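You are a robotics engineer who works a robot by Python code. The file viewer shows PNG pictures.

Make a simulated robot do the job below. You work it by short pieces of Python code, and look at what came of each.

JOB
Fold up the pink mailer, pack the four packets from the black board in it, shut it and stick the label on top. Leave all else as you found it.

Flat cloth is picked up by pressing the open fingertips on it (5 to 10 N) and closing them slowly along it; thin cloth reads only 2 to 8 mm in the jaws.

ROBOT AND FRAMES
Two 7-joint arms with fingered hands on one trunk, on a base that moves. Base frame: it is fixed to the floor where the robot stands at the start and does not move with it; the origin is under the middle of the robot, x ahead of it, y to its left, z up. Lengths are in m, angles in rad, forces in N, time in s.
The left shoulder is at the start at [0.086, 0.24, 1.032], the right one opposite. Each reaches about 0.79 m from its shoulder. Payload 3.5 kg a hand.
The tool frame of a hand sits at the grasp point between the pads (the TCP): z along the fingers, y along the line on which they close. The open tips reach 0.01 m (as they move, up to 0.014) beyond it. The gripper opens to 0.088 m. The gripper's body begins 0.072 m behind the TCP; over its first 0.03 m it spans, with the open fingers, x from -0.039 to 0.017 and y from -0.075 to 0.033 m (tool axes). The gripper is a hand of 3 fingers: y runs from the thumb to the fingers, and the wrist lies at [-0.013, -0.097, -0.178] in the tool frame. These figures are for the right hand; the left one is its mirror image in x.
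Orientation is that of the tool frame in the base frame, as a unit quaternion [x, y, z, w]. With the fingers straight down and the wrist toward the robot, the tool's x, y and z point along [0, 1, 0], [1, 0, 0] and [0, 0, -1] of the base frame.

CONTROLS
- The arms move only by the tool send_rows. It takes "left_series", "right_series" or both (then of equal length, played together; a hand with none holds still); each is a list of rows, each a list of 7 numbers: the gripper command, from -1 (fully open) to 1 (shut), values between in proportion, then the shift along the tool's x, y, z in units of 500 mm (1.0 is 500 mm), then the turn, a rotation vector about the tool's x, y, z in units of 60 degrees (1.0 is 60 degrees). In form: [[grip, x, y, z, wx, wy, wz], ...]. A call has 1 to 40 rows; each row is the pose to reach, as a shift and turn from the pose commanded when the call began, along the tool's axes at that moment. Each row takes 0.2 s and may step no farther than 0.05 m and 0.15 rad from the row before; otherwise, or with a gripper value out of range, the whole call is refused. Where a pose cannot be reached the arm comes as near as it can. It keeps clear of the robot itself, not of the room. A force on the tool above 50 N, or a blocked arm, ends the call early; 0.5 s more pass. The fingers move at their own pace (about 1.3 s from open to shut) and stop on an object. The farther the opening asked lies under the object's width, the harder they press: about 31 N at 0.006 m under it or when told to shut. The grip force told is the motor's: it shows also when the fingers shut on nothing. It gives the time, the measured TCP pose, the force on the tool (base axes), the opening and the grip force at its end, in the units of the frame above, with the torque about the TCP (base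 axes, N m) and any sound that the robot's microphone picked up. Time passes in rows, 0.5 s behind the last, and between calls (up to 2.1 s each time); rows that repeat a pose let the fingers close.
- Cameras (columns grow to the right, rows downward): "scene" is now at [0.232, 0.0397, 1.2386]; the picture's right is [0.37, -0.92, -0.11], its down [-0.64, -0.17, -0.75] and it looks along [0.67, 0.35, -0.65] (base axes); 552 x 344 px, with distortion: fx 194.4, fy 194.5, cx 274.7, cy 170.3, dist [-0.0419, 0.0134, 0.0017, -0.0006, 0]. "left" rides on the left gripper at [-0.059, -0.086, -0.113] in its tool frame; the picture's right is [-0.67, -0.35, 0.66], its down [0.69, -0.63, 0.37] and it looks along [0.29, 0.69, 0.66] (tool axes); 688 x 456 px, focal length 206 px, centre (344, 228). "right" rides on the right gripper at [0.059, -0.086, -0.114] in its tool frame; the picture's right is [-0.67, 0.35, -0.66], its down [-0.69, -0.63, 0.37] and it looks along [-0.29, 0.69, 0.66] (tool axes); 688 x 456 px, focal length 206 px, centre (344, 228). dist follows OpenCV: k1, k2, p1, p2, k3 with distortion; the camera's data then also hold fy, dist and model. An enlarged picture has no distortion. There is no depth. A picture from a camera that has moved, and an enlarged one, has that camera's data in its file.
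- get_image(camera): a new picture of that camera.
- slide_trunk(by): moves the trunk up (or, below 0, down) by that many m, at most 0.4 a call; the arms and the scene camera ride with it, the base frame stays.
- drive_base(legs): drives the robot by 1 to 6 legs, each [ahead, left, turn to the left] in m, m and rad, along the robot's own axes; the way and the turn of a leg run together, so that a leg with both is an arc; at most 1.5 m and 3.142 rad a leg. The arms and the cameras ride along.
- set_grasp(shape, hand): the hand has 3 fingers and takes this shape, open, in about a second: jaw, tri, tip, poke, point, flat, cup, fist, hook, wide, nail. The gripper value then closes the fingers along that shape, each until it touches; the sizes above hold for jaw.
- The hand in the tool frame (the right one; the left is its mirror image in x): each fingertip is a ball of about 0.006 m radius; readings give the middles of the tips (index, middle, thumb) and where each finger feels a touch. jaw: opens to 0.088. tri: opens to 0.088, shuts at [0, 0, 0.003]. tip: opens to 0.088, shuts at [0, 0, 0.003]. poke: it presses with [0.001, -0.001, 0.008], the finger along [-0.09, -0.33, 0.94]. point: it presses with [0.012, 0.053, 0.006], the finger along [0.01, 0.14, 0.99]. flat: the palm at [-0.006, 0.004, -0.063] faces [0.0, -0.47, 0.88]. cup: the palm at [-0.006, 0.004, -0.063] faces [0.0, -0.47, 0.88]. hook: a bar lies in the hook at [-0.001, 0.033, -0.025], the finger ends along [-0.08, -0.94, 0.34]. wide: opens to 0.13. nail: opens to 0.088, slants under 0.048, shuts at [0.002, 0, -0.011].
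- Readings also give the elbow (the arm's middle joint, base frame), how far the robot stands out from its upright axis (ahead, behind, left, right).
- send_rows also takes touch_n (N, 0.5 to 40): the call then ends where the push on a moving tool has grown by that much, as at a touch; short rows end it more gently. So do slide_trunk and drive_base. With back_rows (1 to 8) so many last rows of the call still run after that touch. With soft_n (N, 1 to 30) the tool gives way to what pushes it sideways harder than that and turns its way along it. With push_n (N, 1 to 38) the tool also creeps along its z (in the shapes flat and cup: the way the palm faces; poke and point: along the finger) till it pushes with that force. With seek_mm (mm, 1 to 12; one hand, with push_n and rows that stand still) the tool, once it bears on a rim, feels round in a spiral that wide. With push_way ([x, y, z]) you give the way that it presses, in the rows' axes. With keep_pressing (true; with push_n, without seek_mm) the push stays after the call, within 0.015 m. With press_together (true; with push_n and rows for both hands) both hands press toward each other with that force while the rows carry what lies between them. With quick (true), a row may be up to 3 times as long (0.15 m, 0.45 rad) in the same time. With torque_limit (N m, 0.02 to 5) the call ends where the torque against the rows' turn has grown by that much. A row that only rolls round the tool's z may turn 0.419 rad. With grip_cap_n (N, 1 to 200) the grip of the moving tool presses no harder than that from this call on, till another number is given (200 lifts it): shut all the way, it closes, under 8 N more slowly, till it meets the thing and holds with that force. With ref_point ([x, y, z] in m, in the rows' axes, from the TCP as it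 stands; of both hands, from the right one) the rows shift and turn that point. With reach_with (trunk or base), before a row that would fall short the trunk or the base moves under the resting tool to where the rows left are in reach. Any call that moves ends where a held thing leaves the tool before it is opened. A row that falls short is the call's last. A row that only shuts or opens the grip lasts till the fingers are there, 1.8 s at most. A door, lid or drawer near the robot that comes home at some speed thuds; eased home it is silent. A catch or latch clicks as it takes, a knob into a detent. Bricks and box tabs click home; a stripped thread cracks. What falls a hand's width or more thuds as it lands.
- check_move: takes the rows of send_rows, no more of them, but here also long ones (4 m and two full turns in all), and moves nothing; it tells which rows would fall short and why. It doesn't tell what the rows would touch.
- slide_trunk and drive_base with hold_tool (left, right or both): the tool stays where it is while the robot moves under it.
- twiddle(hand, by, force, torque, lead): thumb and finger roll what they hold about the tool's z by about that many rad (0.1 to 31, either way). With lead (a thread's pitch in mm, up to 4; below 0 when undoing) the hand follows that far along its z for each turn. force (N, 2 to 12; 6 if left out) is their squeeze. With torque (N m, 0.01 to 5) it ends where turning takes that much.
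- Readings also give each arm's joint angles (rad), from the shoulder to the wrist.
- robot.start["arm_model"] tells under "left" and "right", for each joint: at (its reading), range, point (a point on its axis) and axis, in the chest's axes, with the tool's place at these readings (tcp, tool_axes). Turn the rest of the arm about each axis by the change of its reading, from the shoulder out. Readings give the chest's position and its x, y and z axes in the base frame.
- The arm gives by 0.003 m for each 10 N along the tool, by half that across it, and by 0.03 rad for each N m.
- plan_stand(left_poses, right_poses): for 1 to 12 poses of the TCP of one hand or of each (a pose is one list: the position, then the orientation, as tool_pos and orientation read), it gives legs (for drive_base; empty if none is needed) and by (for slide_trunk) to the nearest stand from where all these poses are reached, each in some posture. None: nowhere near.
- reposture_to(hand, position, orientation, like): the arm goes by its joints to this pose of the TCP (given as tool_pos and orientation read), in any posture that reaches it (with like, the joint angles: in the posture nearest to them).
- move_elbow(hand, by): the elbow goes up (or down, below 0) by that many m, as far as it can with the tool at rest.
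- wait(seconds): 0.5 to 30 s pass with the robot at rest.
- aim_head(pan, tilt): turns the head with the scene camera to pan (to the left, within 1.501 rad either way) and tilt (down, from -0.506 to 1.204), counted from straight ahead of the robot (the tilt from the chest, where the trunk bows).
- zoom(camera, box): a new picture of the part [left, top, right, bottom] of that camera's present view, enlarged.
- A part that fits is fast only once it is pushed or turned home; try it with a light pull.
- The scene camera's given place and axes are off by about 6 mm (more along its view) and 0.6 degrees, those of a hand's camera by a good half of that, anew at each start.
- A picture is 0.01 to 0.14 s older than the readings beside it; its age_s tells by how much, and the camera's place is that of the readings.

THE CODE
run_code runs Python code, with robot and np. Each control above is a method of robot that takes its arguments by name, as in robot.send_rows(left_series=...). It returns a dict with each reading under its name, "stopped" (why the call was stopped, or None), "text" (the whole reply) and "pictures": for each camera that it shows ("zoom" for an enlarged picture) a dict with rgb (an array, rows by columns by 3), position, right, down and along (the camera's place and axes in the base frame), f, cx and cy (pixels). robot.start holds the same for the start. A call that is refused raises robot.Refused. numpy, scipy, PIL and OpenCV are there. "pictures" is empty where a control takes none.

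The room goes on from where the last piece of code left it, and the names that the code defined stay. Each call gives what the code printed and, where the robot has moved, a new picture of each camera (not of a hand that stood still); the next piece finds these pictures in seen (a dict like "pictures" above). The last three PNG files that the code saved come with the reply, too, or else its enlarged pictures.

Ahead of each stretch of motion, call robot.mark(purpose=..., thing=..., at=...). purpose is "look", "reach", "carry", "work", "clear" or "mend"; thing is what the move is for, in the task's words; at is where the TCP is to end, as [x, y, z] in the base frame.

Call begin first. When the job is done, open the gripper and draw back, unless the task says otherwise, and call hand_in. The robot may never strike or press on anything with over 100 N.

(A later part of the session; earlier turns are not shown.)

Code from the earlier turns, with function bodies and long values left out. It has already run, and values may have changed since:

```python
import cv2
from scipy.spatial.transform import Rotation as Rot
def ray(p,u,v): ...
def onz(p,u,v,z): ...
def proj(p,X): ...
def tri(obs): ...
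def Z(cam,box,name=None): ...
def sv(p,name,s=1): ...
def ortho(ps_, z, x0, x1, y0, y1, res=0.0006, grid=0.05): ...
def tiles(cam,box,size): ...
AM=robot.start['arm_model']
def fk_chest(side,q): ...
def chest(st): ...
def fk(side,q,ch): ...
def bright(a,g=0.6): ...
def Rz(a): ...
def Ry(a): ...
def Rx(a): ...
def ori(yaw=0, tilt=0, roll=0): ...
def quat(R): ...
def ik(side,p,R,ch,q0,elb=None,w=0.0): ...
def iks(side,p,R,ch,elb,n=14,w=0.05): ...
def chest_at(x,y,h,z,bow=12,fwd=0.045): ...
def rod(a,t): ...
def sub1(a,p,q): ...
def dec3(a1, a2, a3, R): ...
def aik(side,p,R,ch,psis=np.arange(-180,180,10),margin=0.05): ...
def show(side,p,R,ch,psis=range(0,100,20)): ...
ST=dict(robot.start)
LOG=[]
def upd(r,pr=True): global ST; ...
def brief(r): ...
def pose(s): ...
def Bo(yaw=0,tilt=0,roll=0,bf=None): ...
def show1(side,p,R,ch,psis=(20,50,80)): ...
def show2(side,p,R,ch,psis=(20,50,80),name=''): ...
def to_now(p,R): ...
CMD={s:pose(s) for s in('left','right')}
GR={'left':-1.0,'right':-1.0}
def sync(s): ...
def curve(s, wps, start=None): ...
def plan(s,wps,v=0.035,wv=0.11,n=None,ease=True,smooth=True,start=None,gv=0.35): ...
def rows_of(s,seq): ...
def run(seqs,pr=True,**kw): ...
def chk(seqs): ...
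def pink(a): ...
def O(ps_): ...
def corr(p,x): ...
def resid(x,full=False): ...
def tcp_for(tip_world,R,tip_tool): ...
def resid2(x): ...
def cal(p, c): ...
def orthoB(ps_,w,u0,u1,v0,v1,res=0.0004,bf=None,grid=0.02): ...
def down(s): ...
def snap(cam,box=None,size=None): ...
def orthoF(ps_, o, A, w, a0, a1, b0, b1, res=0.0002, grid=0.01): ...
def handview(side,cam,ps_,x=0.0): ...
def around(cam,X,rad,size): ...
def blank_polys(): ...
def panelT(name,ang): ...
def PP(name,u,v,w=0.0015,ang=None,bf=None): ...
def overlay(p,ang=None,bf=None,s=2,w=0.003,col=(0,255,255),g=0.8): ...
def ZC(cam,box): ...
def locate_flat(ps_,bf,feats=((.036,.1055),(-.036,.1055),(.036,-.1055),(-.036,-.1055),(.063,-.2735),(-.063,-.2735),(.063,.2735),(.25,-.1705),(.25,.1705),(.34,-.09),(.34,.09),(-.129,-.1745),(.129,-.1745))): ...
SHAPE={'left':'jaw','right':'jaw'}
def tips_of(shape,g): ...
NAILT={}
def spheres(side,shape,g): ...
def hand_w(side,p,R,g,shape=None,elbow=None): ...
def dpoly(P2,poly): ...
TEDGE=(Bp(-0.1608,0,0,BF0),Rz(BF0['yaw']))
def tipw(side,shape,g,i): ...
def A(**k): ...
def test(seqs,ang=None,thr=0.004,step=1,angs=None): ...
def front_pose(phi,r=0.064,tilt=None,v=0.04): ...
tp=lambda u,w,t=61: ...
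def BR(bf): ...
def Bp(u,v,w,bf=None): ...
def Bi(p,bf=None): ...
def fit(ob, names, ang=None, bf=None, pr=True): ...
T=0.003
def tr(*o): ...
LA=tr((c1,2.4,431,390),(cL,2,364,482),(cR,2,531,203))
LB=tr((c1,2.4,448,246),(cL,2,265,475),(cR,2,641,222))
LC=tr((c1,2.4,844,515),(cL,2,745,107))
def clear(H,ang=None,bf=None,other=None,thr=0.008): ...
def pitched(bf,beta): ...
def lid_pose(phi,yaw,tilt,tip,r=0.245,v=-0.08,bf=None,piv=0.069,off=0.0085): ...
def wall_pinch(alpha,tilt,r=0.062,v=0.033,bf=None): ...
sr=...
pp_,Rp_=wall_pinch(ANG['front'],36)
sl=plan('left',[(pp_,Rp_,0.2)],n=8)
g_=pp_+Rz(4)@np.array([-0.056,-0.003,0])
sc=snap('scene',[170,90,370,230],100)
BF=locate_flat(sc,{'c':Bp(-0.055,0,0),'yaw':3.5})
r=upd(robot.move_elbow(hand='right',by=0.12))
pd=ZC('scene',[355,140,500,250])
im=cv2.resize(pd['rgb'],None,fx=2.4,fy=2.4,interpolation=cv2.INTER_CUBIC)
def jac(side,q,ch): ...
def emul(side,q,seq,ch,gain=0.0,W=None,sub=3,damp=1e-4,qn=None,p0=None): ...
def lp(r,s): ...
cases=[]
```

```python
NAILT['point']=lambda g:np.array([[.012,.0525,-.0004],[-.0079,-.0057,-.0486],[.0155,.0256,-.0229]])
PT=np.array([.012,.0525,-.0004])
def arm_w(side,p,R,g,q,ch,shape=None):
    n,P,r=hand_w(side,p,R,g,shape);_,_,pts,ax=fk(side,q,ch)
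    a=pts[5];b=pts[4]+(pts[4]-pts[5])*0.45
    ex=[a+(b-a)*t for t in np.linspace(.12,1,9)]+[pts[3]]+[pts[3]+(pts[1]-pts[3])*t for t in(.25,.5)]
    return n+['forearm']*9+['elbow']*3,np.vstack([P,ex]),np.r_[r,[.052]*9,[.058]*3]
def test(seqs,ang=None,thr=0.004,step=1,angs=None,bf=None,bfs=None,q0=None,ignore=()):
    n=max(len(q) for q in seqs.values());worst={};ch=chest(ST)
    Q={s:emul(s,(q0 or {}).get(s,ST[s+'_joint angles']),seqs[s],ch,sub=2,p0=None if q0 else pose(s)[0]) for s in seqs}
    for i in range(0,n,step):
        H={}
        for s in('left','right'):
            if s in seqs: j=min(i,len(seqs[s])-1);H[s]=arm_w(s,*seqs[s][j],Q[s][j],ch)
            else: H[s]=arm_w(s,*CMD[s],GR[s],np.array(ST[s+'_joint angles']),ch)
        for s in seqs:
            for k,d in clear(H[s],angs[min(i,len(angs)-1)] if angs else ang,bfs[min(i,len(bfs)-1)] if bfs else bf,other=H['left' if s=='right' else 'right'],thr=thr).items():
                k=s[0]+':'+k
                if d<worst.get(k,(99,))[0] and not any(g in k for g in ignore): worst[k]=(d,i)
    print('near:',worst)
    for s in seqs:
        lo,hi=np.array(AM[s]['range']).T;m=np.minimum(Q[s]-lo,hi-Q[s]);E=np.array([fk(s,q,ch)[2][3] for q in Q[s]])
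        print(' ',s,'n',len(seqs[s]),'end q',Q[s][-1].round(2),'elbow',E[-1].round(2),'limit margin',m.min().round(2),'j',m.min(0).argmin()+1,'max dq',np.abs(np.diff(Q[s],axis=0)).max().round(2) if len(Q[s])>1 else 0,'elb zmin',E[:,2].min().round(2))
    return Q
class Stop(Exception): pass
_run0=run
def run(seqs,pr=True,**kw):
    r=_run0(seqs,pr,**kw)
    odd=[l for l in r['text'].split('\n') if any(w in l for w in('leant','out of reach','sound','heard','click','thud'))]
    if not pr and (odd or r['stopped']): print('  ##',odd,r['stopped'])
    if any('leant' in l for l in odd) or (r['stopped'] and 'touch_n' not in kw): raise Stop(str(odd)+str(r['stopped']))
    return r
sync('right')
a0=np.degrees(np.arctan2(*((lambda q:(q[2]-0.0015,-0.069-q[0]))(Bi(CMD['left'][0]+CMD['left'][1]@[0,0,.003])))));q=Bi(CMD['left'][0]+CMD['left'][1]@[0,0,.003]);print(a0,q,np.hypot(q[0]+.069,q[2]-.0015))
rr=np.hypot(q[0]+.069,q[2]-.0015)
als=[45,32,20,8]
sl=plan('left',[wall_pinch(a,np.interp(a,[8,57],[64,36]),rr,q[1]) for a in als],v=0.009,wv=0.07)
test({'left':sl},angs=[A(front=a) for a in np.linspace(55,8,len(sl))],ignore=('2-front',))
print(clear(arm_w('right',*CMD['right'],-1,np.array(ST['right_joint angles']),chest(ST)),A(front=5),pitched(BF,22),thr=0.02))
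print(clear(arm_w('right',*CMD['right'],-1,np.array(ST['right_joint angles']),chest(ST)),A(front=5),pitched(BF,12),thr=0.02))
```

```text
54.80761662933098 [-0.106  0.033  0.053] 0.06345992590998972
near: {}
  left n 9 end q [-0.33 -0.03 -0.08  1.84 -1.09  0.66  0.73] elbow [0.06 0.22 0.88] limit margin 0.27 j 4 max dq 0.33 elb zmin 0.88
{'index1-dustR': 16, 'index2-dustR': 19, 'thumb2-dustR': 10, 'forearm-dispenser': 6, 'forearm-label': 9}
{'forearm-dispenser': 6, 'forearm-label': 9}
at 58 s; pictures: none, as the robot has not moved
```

```python
robot.mark(purpose='work',thing='pink mailer (tip its lid end up)',at=sl[-1][0].tolist())
r=run({'left':sl+[sl[-1]]})
pa=ZC('scene',[170,80,370,225]); sv(overlay(pa,A(front=25),pitched(BF,17),s=2.4),'a.png')
pc=snap('right')[0]; sv(overlay(pc,A(front=25),pitched(BF,17)),'b.png')
```

```text
t 60.9 stopped: None
  left [0.5012, 0.357, 0.8132] F [-0.2, -0.6, 2.9] M [0.07, -0.06, 0.0] w 0.0006 10.1 elb [0.0563, 0.2164, 0.881] q [-0.33, -0.04, -0.08, 1.83, -1.09, 0.67, 0.72]
  right [0.9096, 0.1794, 0.8803] F [-0.5, 0.5, 0.6] M [0.0, 0.02, 0.01] w 0.0806 0.0 elb [0.6183, -0.1994, 0.9883] q [0.71, 0.74, -0.69, 1.26, 0.52, 0.07, 0.4]
  | left_touch: [[-0.0051, 0.0002, 0.0041], [0.01, 0.0008, 0.0061], [-0.0004, -0.0035, -0.0001]]
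  | left joints allow a turn about the tool's z of: [2.793, -0.175]
  | stops so far: 1
at 61 s; pictures: scene, left, a.png, b.png
```

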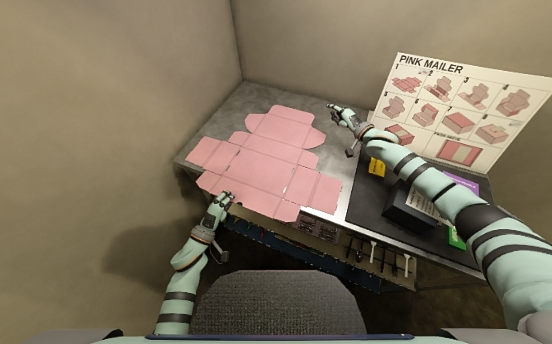

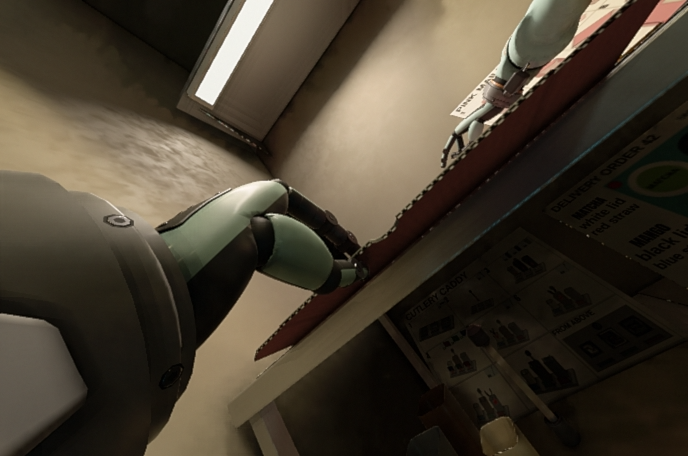

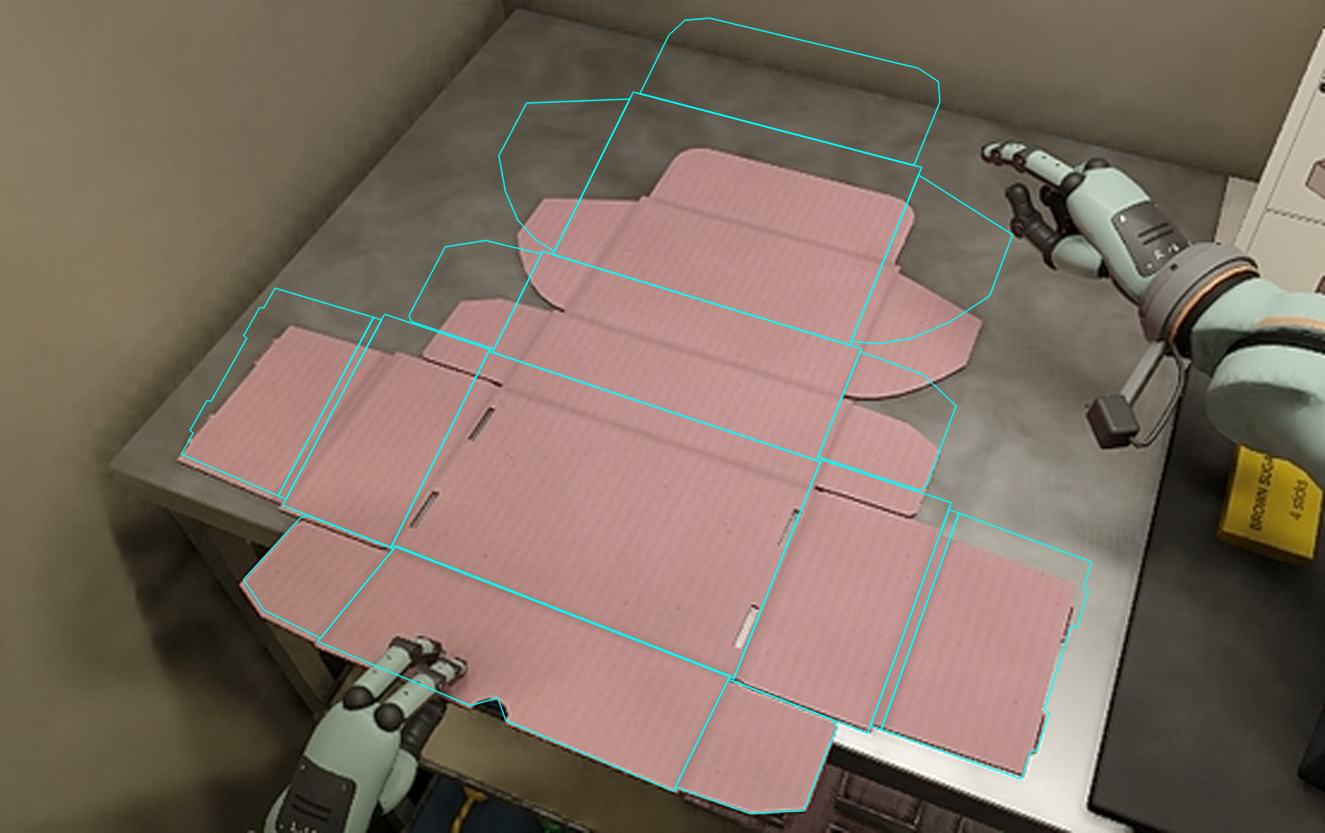

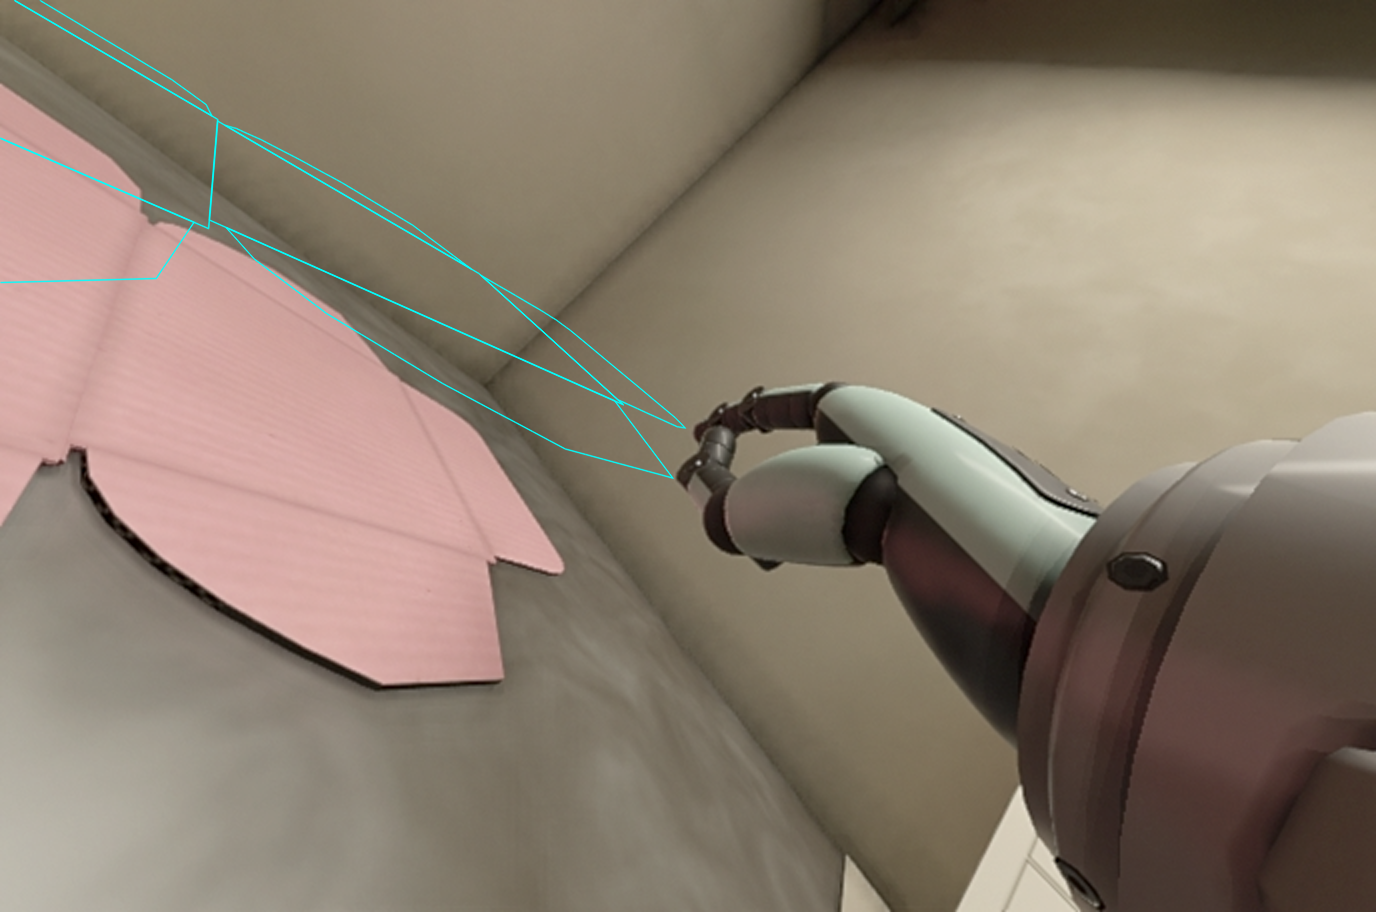

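```python
ob=[(pa,2.4,'inL',-.0635,.2735,T,178,458),(pa,2.4,'inL',.0635,.2735,T,291,325),(pa,2.4,'inR',-.0635,-.2735,T,1022,776),(pa,2.4,'inR',.0635,-.2735,T,1077,585),
(pa,2.4,'base',.069,.1095,T,503,383),(pa,2.4,'base',.069,-.1095,T,815,486),(pa,2.4,'earBL',.129,.1745,T,463,300),(pa,2.4,'dustL',.25,.1705,T,543,199),(pa,2.4,'lid',.28,-.102,T,901,268),(pa,2.4,'dustR',.25,-.1705,T,982,322),(pa,2.4,'earFR',-.129,-.1745,T,805,809),(pa,2.4,'earFL',-.129,.1745,T,240,583),(pa,2.4,'base',-.069,-.1095,T,733,680),
(pc,2,'dustR',.25,-.1705,T,503,679),(pc,2,'dustR',.205,-.1705,T,380,683),(pc,2,'lid',.1465,-.102,T,84,448),(pc,2,'lid',.28,-.097,T,495,556)]
a_,b_=fit(ob,['x','y','z','yaw','pitch','roll','front','back','lid'],A(front=10))
print(Bi(PP('tuck',.3525,0,0,a_,b_)),Bi(PP('lid',.1465,0,0,a_,b_)),Bi(PP('base',.069,0,0,a_,b_)),Bi(TEDGE[0]))
r=upd(robot.wait(seconds=0.6))
```

```text
{'front': 9.9, 'back': -1.8, 'lid': -0.7} {'c': array([0.639, 0.336, 0.8  ]), 'yaw': np.float64(5.4179), 'pitch': np.float64(-1.6816), 'roll': np.float64(0.3506)} res mm [1.6 2.7 1.2 2.5 1.1 0.9 1.2 2.8 0.9 0.5 1.9 2.6 2.7 0.5 0.4 5.8 3.2]
[ 0.352  0.005 -0.   ] [0.146 0.002 0.002] [0.069 0.001 0.003] [-0.086 -0.006  0.   ]
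t 61.5 stopped: None
  left [0.5013, 0.3571, 0.8136] F [-0.2, -0.2, 2.5] M [0.07, -0.09, -0.01] w 0.0007 10.2 elb [0.0563, 0.2164, 0.881] q [-0.33, -0.03, -0.08, 1.83, -1.09, 0.66, 0.72]
  right [0.9095, 0.1792, 0.8804] F [-0.8, 0.5, 1.0] M [0.01, 0.0, -0.02] w 0.0806 0.1 elb [0.6183, -0.1994, 0.9883] q [0.71, 0.74, -0.69, 1.26, 0.52, 0.07, 0.4]
  | left_mean force: [-0.19, 0.29, 1.67]
  | left_touch: [[-0.0062, 0.0003, 0.0047], [0.0088, 0.0008, 0.006], [-0.0004, -0.0043, -0.0003]]
  | right_mean force: [-0.02, -0.06, -0.16]
  | stops so far: 1
at 61 s; pictures: scene
```

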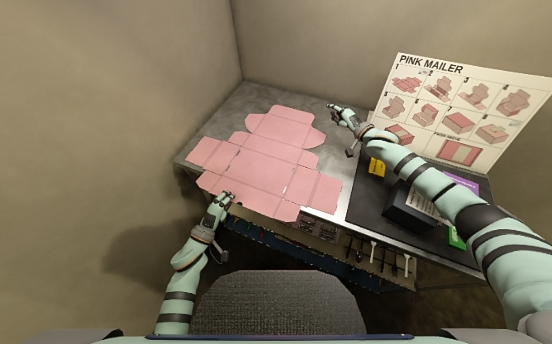

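```python
BF={'c':np.array([0.639,0.336,0.8]),'yaw':5.4}
def edge_pitched(bf,beta,ue):
    b={'c':bf['c'].copy(),'yaw':bf['yaw'],'pitch':-beta};b['c']=b['c']+Bp(ue,0,0,bf)-Bp(ue,0,0,b);return b
bf4={'c':Bp(-0.04,0,0),'yaw':5.4}
for be in(5,15,25,32): print(be,clear(arm_w('right',*CMD['right'],-1,np.array(ST['right_joint angles']),chest(ST)),A(front=20),edge_pitched(bf4,be,-0.046),thr=0.02))
def pinch_at(u,w,tilt,v=0.033): R=Bo(0,tilt);return tcp_for(Bp(u,v,w),R,[0,0,.003]),R
sl=plan('left',[pinch_at(-0.160,0.008,66),pinch_at(-0.170,-0.003,69),pinch_at(-0.171,-0.012,72)],v=0.008)
test({'left':sl},ignore=('front',)); chk({'left':sl})
robot.mark(purpose='work',thing='pink mailer (tip its lid end up)',at=sl[-1][0].tolist())
r=run({'left':sl+[sl[-1]]})
pa=ZC('scene',[170,80,370,225]); sv(pa,'a.png',2.4)
pc=snap('right')[0]; sv(pc,'b.png',2)
```

```text
5 {'forearm-dispenser': 6, 'forearm-label': 9}
15 {'forearm-dispenser': 6, 'forearm-label': 9}
25 {'forearm-dispenser': 6, 'forearm-label': 9}
32 {'forearm-dispenser': 6, 'forearm-label': 9}
near: {}
  left n 9 end q [-0.37 -0.09  0.01  1.67 -0.99  1.03  0.39] elbow [0.06 0.19 0.89] limit margin 0.31 j 2 max dq 0.08 elb zmin 0.88
check: 9 every row is in reach
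left fingertips at the last pose, as now bent (base frame): [[0.466, 0.349, 0.792], [0.465, 0.363, 0.793], [0.462, 0.353, 0.782]]
t 63.5 stopped: None
  left [0.4627, 0.3521, 0.7903] F [-0.4, -0.4, 3.2] M [0.09, -0.12, -0.01] w 0.0007 9.8 elb [0.0328, 0.2318, 0.8857] q [-0.37, 0.05, -0.12, 1.67, -0.73, 0.93, 0.25]
  right [0.9094, 0.1795, 0.8804] F [0.4, -0.6, 0.1] M [0.0, 0.03, -0.02] w 0.0806 0.1 elb [0.6192, -0.2005, 0.9908] q [0.71, 0.75, -0.68, 1.27, 0.52, 0.07, 0.4]
  | left_touch: [[-0.0059, 0.0001, 0.0045], [0.009, 0.0017, 0.0077], [-0.0007, -0.0045, -0.0014]]
  | left joints allow a turn about the tool's z of: [2.618, -0.524]
  | stops so far: 1
at 64 s; pictures: scene, left, a.png, b.png
```

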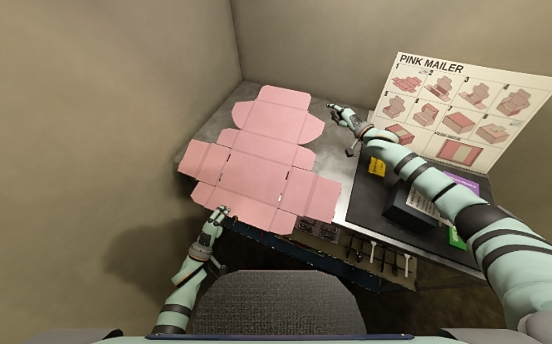

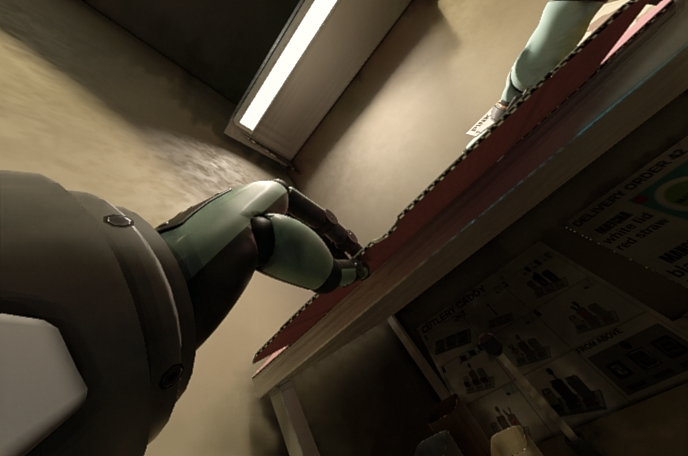

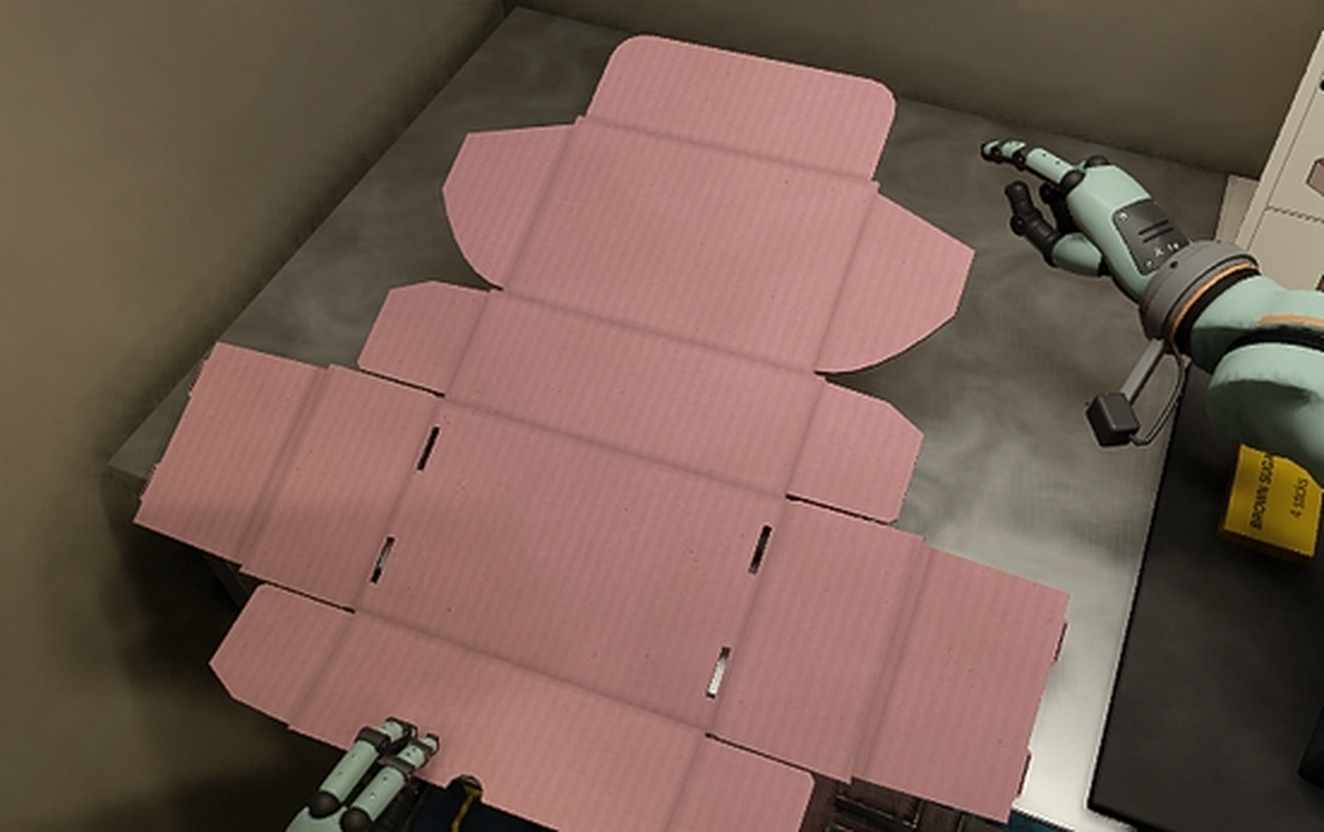

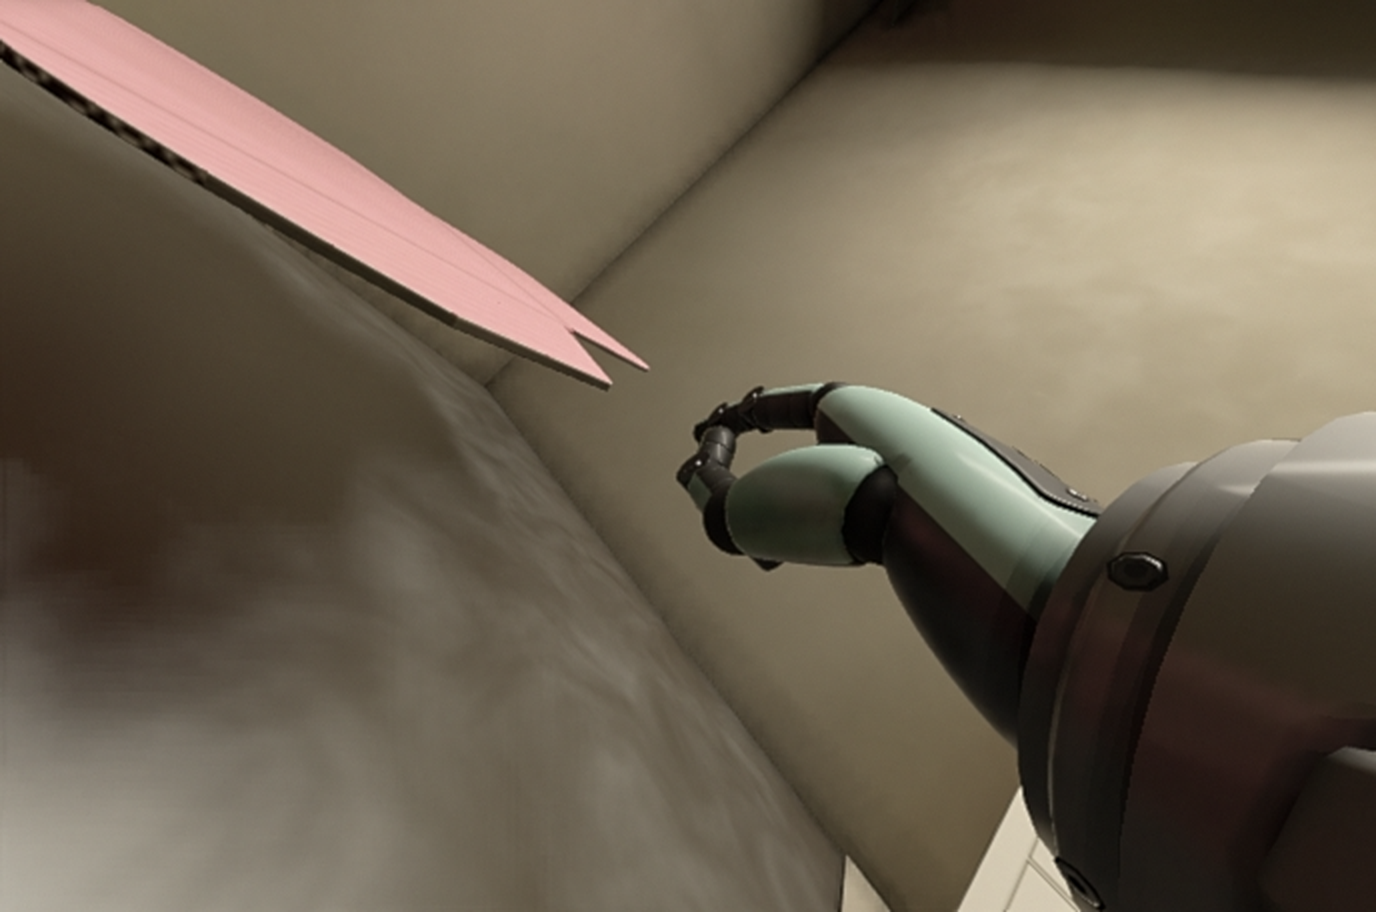

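```python
ob=[(pa,2.4,'inL',-.0635,.2735,T,134,519),(pa,2.4,'inL',.0635,.2735,T,217,343),(pa,2.4,'inR',-.0635,-.2735,T,1008,822),(pa,2.4,'inR',.0635,-.2735,T,1070,594),
(pa,2.4,'base',.069,.1095,T,444,394),(pa,2.4,'base',.069,-.1095,T,786,494),(pa,2.4,'earBL',.129,.1745,T,391,290),(pa,2.4,'dustL',.25,.1705,T,469,133),(pa,2.4,'lid',.28,-.102,T,879,182),(pa,2.4,'dustR',.25,-.1705,T,975,251),(pa,2.4,'earFL',-.129,.1745,T,209,663),(pa,2.4,'base',-.069,-.1095,T,705,735),(pa,2.4,'base',-.069,.1095,T,355,609),
(pc,2,'dustR',.25,-.1705,T,612,383),(pc,2,'dustR',.205,-.1705,T,458,315),(pc,2,'lid',.28,-.097,T,570,328)]
aT,bT=fit(ob,['x','y','z','yaw','pitch','roll','front','back','lid'],A(front=20,back=-2,lid=-1),edge_pitched(bf4,22,-0.046))
for k,u,v in(('tuck',.28,-.097),('tuck',.33,-.097),('tuck',.3525,-.075),('dustR',.25,-.1705),('base',-.069,0)): print(k,u,Bi(PP(k,u,v,0,aT,bT)))
print('tip now',Bi(CMD['right'][0]+CMD['right'][1]@PT))
```

```text
{'front': 14.8, 'back': -2.7, 'lid': 1.3} {'c': array([0.597, 0.336, 0.819]), 'yaw': np.float64(7.6214), 'pitch': np.float64(-19.9985), 'roll': np.float64(-0.7024)} res mm [1.4 2.8 0.4 2.1 2.2 1.6 1.2 0.1 1.2 0.3 0.6 3.9 1.9 0.5 1.8 3.5]
tuck 0.28 [ 0.226 -0.083  0.109]
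tuck 0.33 [ 0.274 -0.081  0.125]
tuck 0.3525 [ 0.294 -0.058  0.132]
dustR 0.25 [ 0.2   -0.157  0.101]
base -0.069 [-0.107  0.001 -0.005]
tip now [ 0.268 -0.147  0.119]
at 64 s; pictures: none, as the robot has not moved
```

```python
def tip_under(a,b,r,v,gap=0.0): return PP('tuck',0.069+r,v,-0.006-gap,a,b)
def more_pitch(b,d,piv):
    c={**b,'pitch':b['pitch']-d};q=Bi(piv,b);c['c']=b['c']+piv-Bp(*q,c);return c
bT2=more_pitch(bT,7,Bp(-0.086,0,0))
ch=chest(ST)
for yw in(55,65,75):
  for tl in(48,56):
    for r_ in(0.24,0.258):
        R_=Bo(yw,tl);X=tip_under(aT,bT2,r_,-0.080,0.012);p_=tcp_for(X,R_,PT)
        q=emul('right',ST['right_joint angles'],plan('right',[(p_,R_)]),ch,sub=2)[-1]
        print(yw,tl,r_,Bi(X),q.round(1),clear(arm_w('right',p_,R_,-1,q,ch),aT,bT2,thr=0.012))
```

```text
55 48 0.24 [ 0.244 -0.065  0.142] [ 0.9  0.6 -0.8  1.2  0.5  0.   0.4] {'index1-lid': 11, 'thumb2-lid': 8, 'index1-tuck': -4, 'index2-tuck': -8, 'thumb2-tuck': 9, 'thumb1-dustR': -12, 'thumb2-dustR': 10, 'palm-dustR': 1}
55 48 0.258 [ 0.26  -0.065  0.15 ] [ 0.9  0.7 -0.8  1.1  0.5  0.1  0.5] {'index1-tuck': -4, 'index2-tuck': -8, 'thumb2-tuck': 9, 'thumb1-dustR': 4}
55 56 0.24 [ 0.244 -0.065  0.142] [ 0.8  0.6 -0.7  1.1  0.4  0.3  0.3] {'index1-lid': 8, 'index2-lid': 11, 'thumb2-lid': 12, 'index1-tuck': -3, 'index2-tuck': -6, 'cam-earBR': 7, 'index1-dustR': 6, 'thumb1-dustR': 0, 'palm-dustR': -9, 'forearm-dispenser': 6, 'forearm-label': 9}
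55 56 0.258 [ 0.26  -0.065  0.15 ] [ 0.9  0.6 -0.8  1.   0.4  0.3  0.3] {'index1-tuck': -3, 'index2-tuck': -6, 'thumb1-dustR': 5, 'palm-dustR': 5}
65 48 0.24 [ 0.244 -0.065  0.142] [ 1.1  0.7 -1.2  1.   0.5  0.4  0.6] {'index1-tuck': -2, 'index2-tuck': -6, 'thumb1-dustR': 5}
65 48 0.258 [ 0.26  -0.065  0.15 ] [ 1.1  0.7 -1.3  0.9  0.4  0.5  0.7] {'index1-tuck': -2, 'index2-tuck': -6}
65 56 0.24 [ 0.244 -0.065  0.142] [ 1.   0.6 -1.1  0.9  0.4  0.6  0.5] {'index1-tuck': -1, 'index2-tuck': -3, 'thumb1-dustR': 10, 'palm-dustR': 9}
65 56 0.258 [ 0.26  -0.065  0.15 ] [ 1.1  0.6 -1.1  0.8  0.3  0.7  0.5] {'index1-tuck': -1, 'index2-tuck': -3}
75 48 0.24 [ 0.244 -0.065  0.142] [ 1.2  0.6 -1.4  0.7  0.3  0.8  0.8] {'index1-tuck': -1, 'index2-tuck': -4, 'wrist-card': 12}
75 48 0.258 [ 0.26  -0.065  0.15 ] [ 1.3  0.6 -1.5  0.5  0.2  0.9  0.8] {'index1-tuck': -1, 'index2-tuck': -4, 'wrist-card': -4}
75 56 0.24 [ 0.244 -0.065  0.142] [ 1.2  0.5 -1.3  0.4  0.2  1.   0.6] {'index1-tuck': 1, 'index2-tuck': -1, 'wrist-card': 11}
75 56 0.258 [ 0.26  -0.065  0.15 ] [ 1.2  0.4 -1.4  0.2  0.1  1.2  0.7] {'index1-tuck': 1, 'index2-tuck': -1, 'wrist-card': -4}
at 64 s; pictures: none, as the robot has not moved
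```

```python
Re=Bo(64,53);X=tip_under(aT,bT2,0.254,-0.118,0.018);pe=tcp_for(X,Re,PT);print(Bi(X))
sr=plan('right',[(pe,Re)],v=0.012,wv=0.06); sl=plan('left',[pinch_at(-0.169,-0.022,73)],n=len(sr))
test({'right':sr,'left':sl},aT,bf=bT2,thr=0.008,ignore=('front',))
robot.mark(purpose='reach',thing='lid of the pink mailer',at=pe.tolist())
r=run({'right':sr,'left':sl})
pa=ZC('scene',[170,65,380,225]); sv(overlay(pa,aT,bT2,s=2.4),'a.png')
pc=snap('right')[0]; sv(overlay(pc,aT,bT2),'b.png')
```

```text
[ 0.26  -0.103  0.143]
near: {'r:forearm-dispenser': (9, 0), 'r:forearm-label': (12, 0)}
  right n 7 end q [ 1.01  0.76 -1.12  0.96  0.38  0.56  0.57] elbow [ 0.66 -0.16  1.04] limit margin 0.93 j 4 max dq 0.09 elb zmin 0.99
  left n 7 end q [-0.34  0.04 -0.11  1.6  -0.73  0.99  0.21] elbow [0.04 0.23 0.88] limit margin 0.45 j 2 max dq 0.01 elb zmin 0.88
t 65.5 stopped: None
  left [0.465, 0.3529, 0.78] F [-1.3, 0.9, 2.4] M [0.08, -0.19, 0.03] w 0.0007 9.7 elb [0.0312, 0.2637, 0.8859] q [-0.32, 0.16, -0.24, 1.6, -0.48, 0.95, 0.04]
  right [0.9077, 0.2253, 0.9013] F [-0.7, -0.3, 0.1] M [0.0, 0.02, -0.03] w 0.0806 0.0 elb [0.6577, -0.1528, 1.041] q [1.0, 0.75, -1.1, 0.97, 0.38, 0.56, 0.56]
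  | left_touch: [[-0.0056, 0.0, 0.0038], [0.0079, 0.0013, 0.0087], [-0.0013, -0.0065, -0.003]]
  | left joints allow a turn about the tool's z of: [1.92, -0.349]
  | right joints allow a turn about the tool's z of: [1.396, -0.698]
  | stops so far: 1
at 65 s; pictures: scene, right, left, a.png, b.png
```

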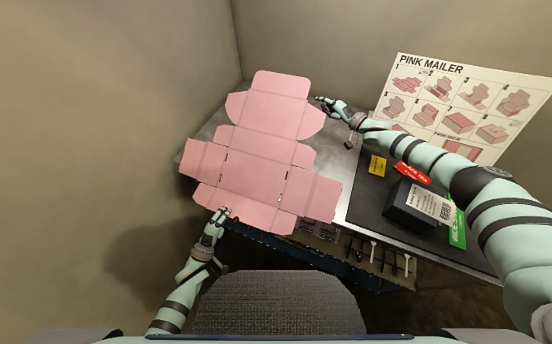

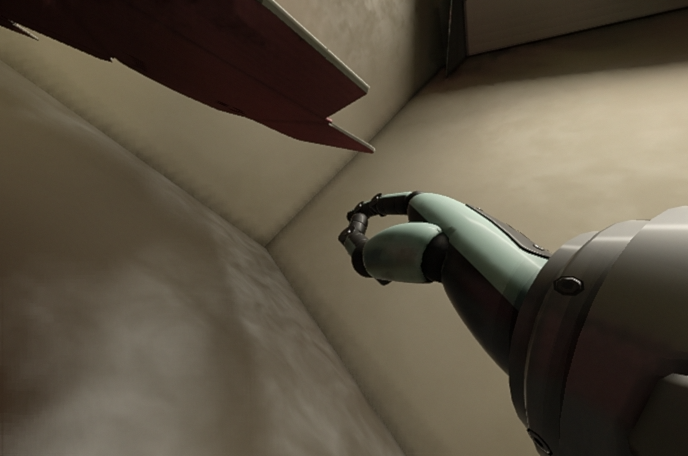

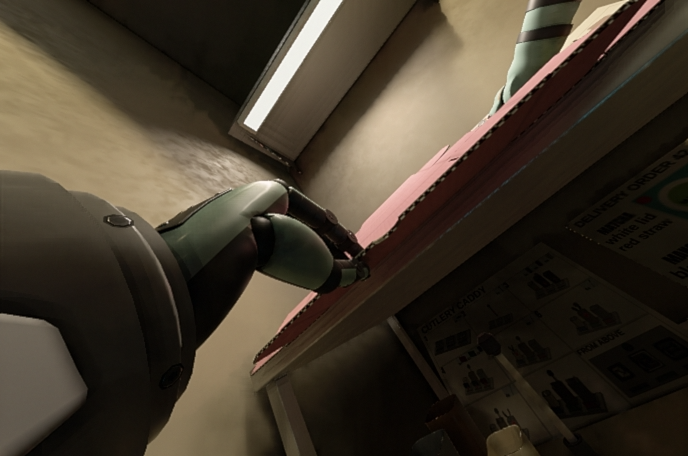

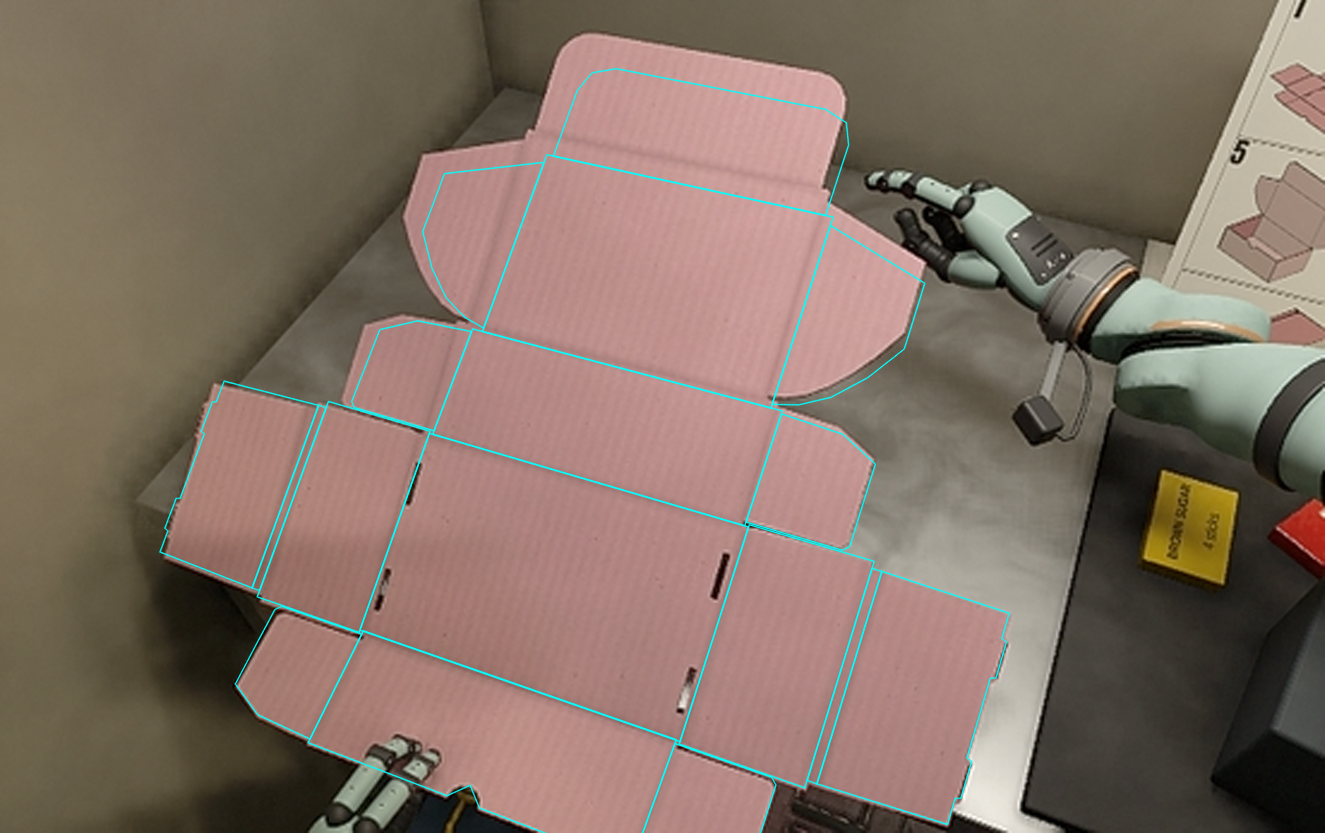

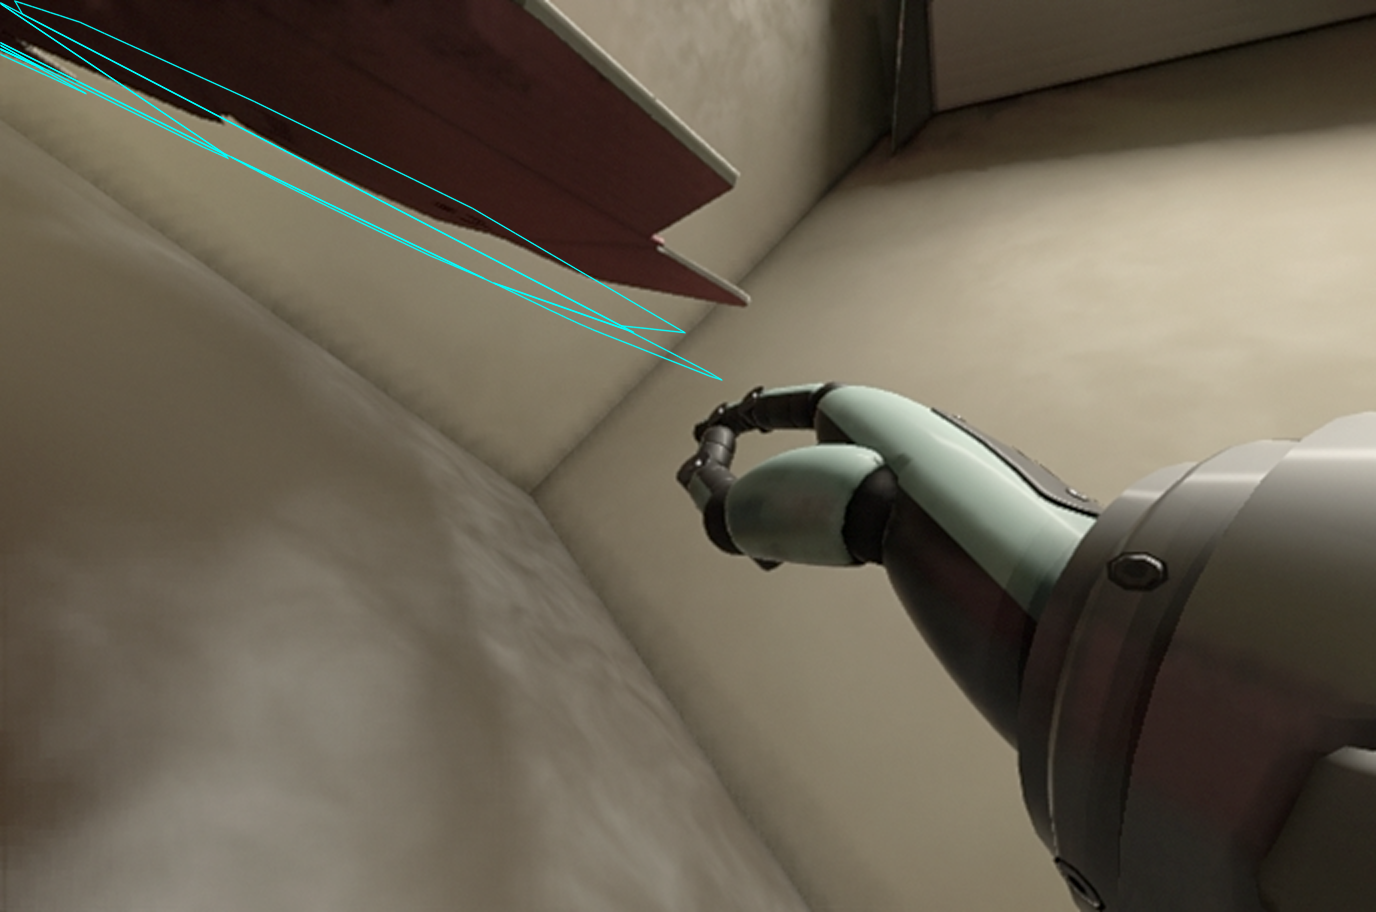

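```python
ob=[(pa,2.4,'inL',-.0635,.2735,T,163,556),(pa,2.4,'inL',.0635,.2735,T,214,384),(pa,2.4,'inR',.0635,-.2735,T,1010,615),
(pa,2.4,'earBL',.129,.1745,T,365,325),(pa,2.4,'dustL',.25,.1705,T,422,155),(pa,2.4,'lid',.28,-.102,T,829,188),(pa,2.4,'lid',.28,.102,T,527,131),(pa,2.4,'dustR',.25,-.1705,T,926,263),(pa,2.4,'base',-.069,-.1095,T,677,744),(pa,2.4,'base',-.069,.1095,T,361,634),
(pc,2,'dustR',.25,-.1705,0,735,186),(pc,2,'lid',.28,-.102,0,661,246)]
aT,bT=fit(ob,['x','y','z','yaw','pitch','roll','front','back','lid'],aT,bT2)
bfA={'c':Bp(-0.005,0.0,0),'yaw':7.0}; bE=pitched(bfA,28); aE=A(front=55,back=-2)
X1=tip_under(aT,bT,0.256,-0.078,0.016); X2=tip_under(aE,bE,0.246,-0.078,0.010); print(Bi(X1),Bi(X2))
s1=plan('right',[(tcp_for(X1,Re,PT),Re)],v=0.012); test({'right':s1},aT,bf=bT,thr=0.006)
s2=plan('right',[(tcp_for(X2,Re,PT),Re)],start=s1[-1][:2],n=9)
sl=plan('left',[pinch_at(-0.155,-0.003,70),pinch_at(-0.141,0.014,64),pinch_at(-0.130,0.030,56)],n=9)
test({'right':s1+s2},aE,bf=bE,thr=0.006)
```

```text
{'front': 14.8, 'back': -0.1, 'lid': -0.4} {'c': array([0.59 , 0.335, 0.827]), 'yaw': np.float64(8.0651), 'pitch': np.float64(-32.1909), 'roll': np.float64(-1.4598)} res mm [1.2 1.4 1.5 0.3 0.7 2.6 0.4 0.3 1.1 2.2 0.9 1.5]
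[ 0.241 -0.062  0.182] [ 0.278 -0.07   0.158]
near: {'r:index1-tuck': (-3, 6), 'r:index2-tuck': (-3, 6)}
  right n 7 end q [ 1.02  0.76 -1.03  1.14  0.45  0.33  0.57] elbow [ 0.66 -0.15  1.05] limit margin 0.94 j 4 max dq 0.04 elb zmin 1.04
near: {'r:index2-tuck': (-8, 12), 'r:thumb1-dustR': (-13, 3), 'r:index2-lid': (3, 2), 'r:thumb2-dustR': (-10, 4), 'r:thumb2-lid': (-3, 10), 'r:middle2-dustR': (5, 4), 'r:thumb2-tuck': (-2, 11), 'r:index1-tuck': (-3, 15)}
  right n 16 end q [ 1.12  0.66 -1.18  0.79  0.36  0.6   0.63] elbow [ 0.66 -0.11  1.05] limit margin 0.76 j 4 max dq 0.05 elb zmin 1.04
at 65 s; pictures: none, as the robot has not moved
```

```python
robot.mark(purpose='reach',thing='lid of the pink mailer',at=s1[-1][0].tolist())
run({'right':s1},False)
robot.mark(purpose='work',thing='pink mailer (back onto the table)',at=sl[-1][0].tolist())
r=run({'right':s2,'left':sl})
pa=ZC('scene',[170,65,380,225]); sv(overlay(pa,aE,bE,s=2.4),'a.png')
pc=snap('right')[0]; sv(overlay(pc,aE,bE),'b.png')
```

```text
t 69.4 stopped: None
  left [0.5044, 0.3567, 0.8333] F [-0.3, 0.1, 0.1] M [0.03, -0.01, -0.01] w 0.0 10.3 elb [0.0188, 0.3066, 0.8926] q [-0.28, 0.32, -0.35, 2.03, -0.22, 0.11, 0.33]
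  right [0.9222, 0.2592, 0.9158] F [-0.5, -0.6, -0.9] M [0.01, 0.0, 0.01] w 0.0806 0.2 elb [0.6594, -0.1116, 1.0538] q [1.11, 0.66, -1.16, 0.8, 0.36, 0.59, 0.62]
  | left_touch: [[-0.0048, 0.0002, 0.0034], [0.0091, 0.0004, 0.0031], [-0.0015, -0.0031, 0.0003]]
  | left joints allow a turn about the tool's z of: [5.061, -0.524]
  | right joints allow a turn about the tool's z of: [1.396, -0.349]
  | stops so far: 1
at 69 s; pictures: scene, right, left, a.png, b.png
```

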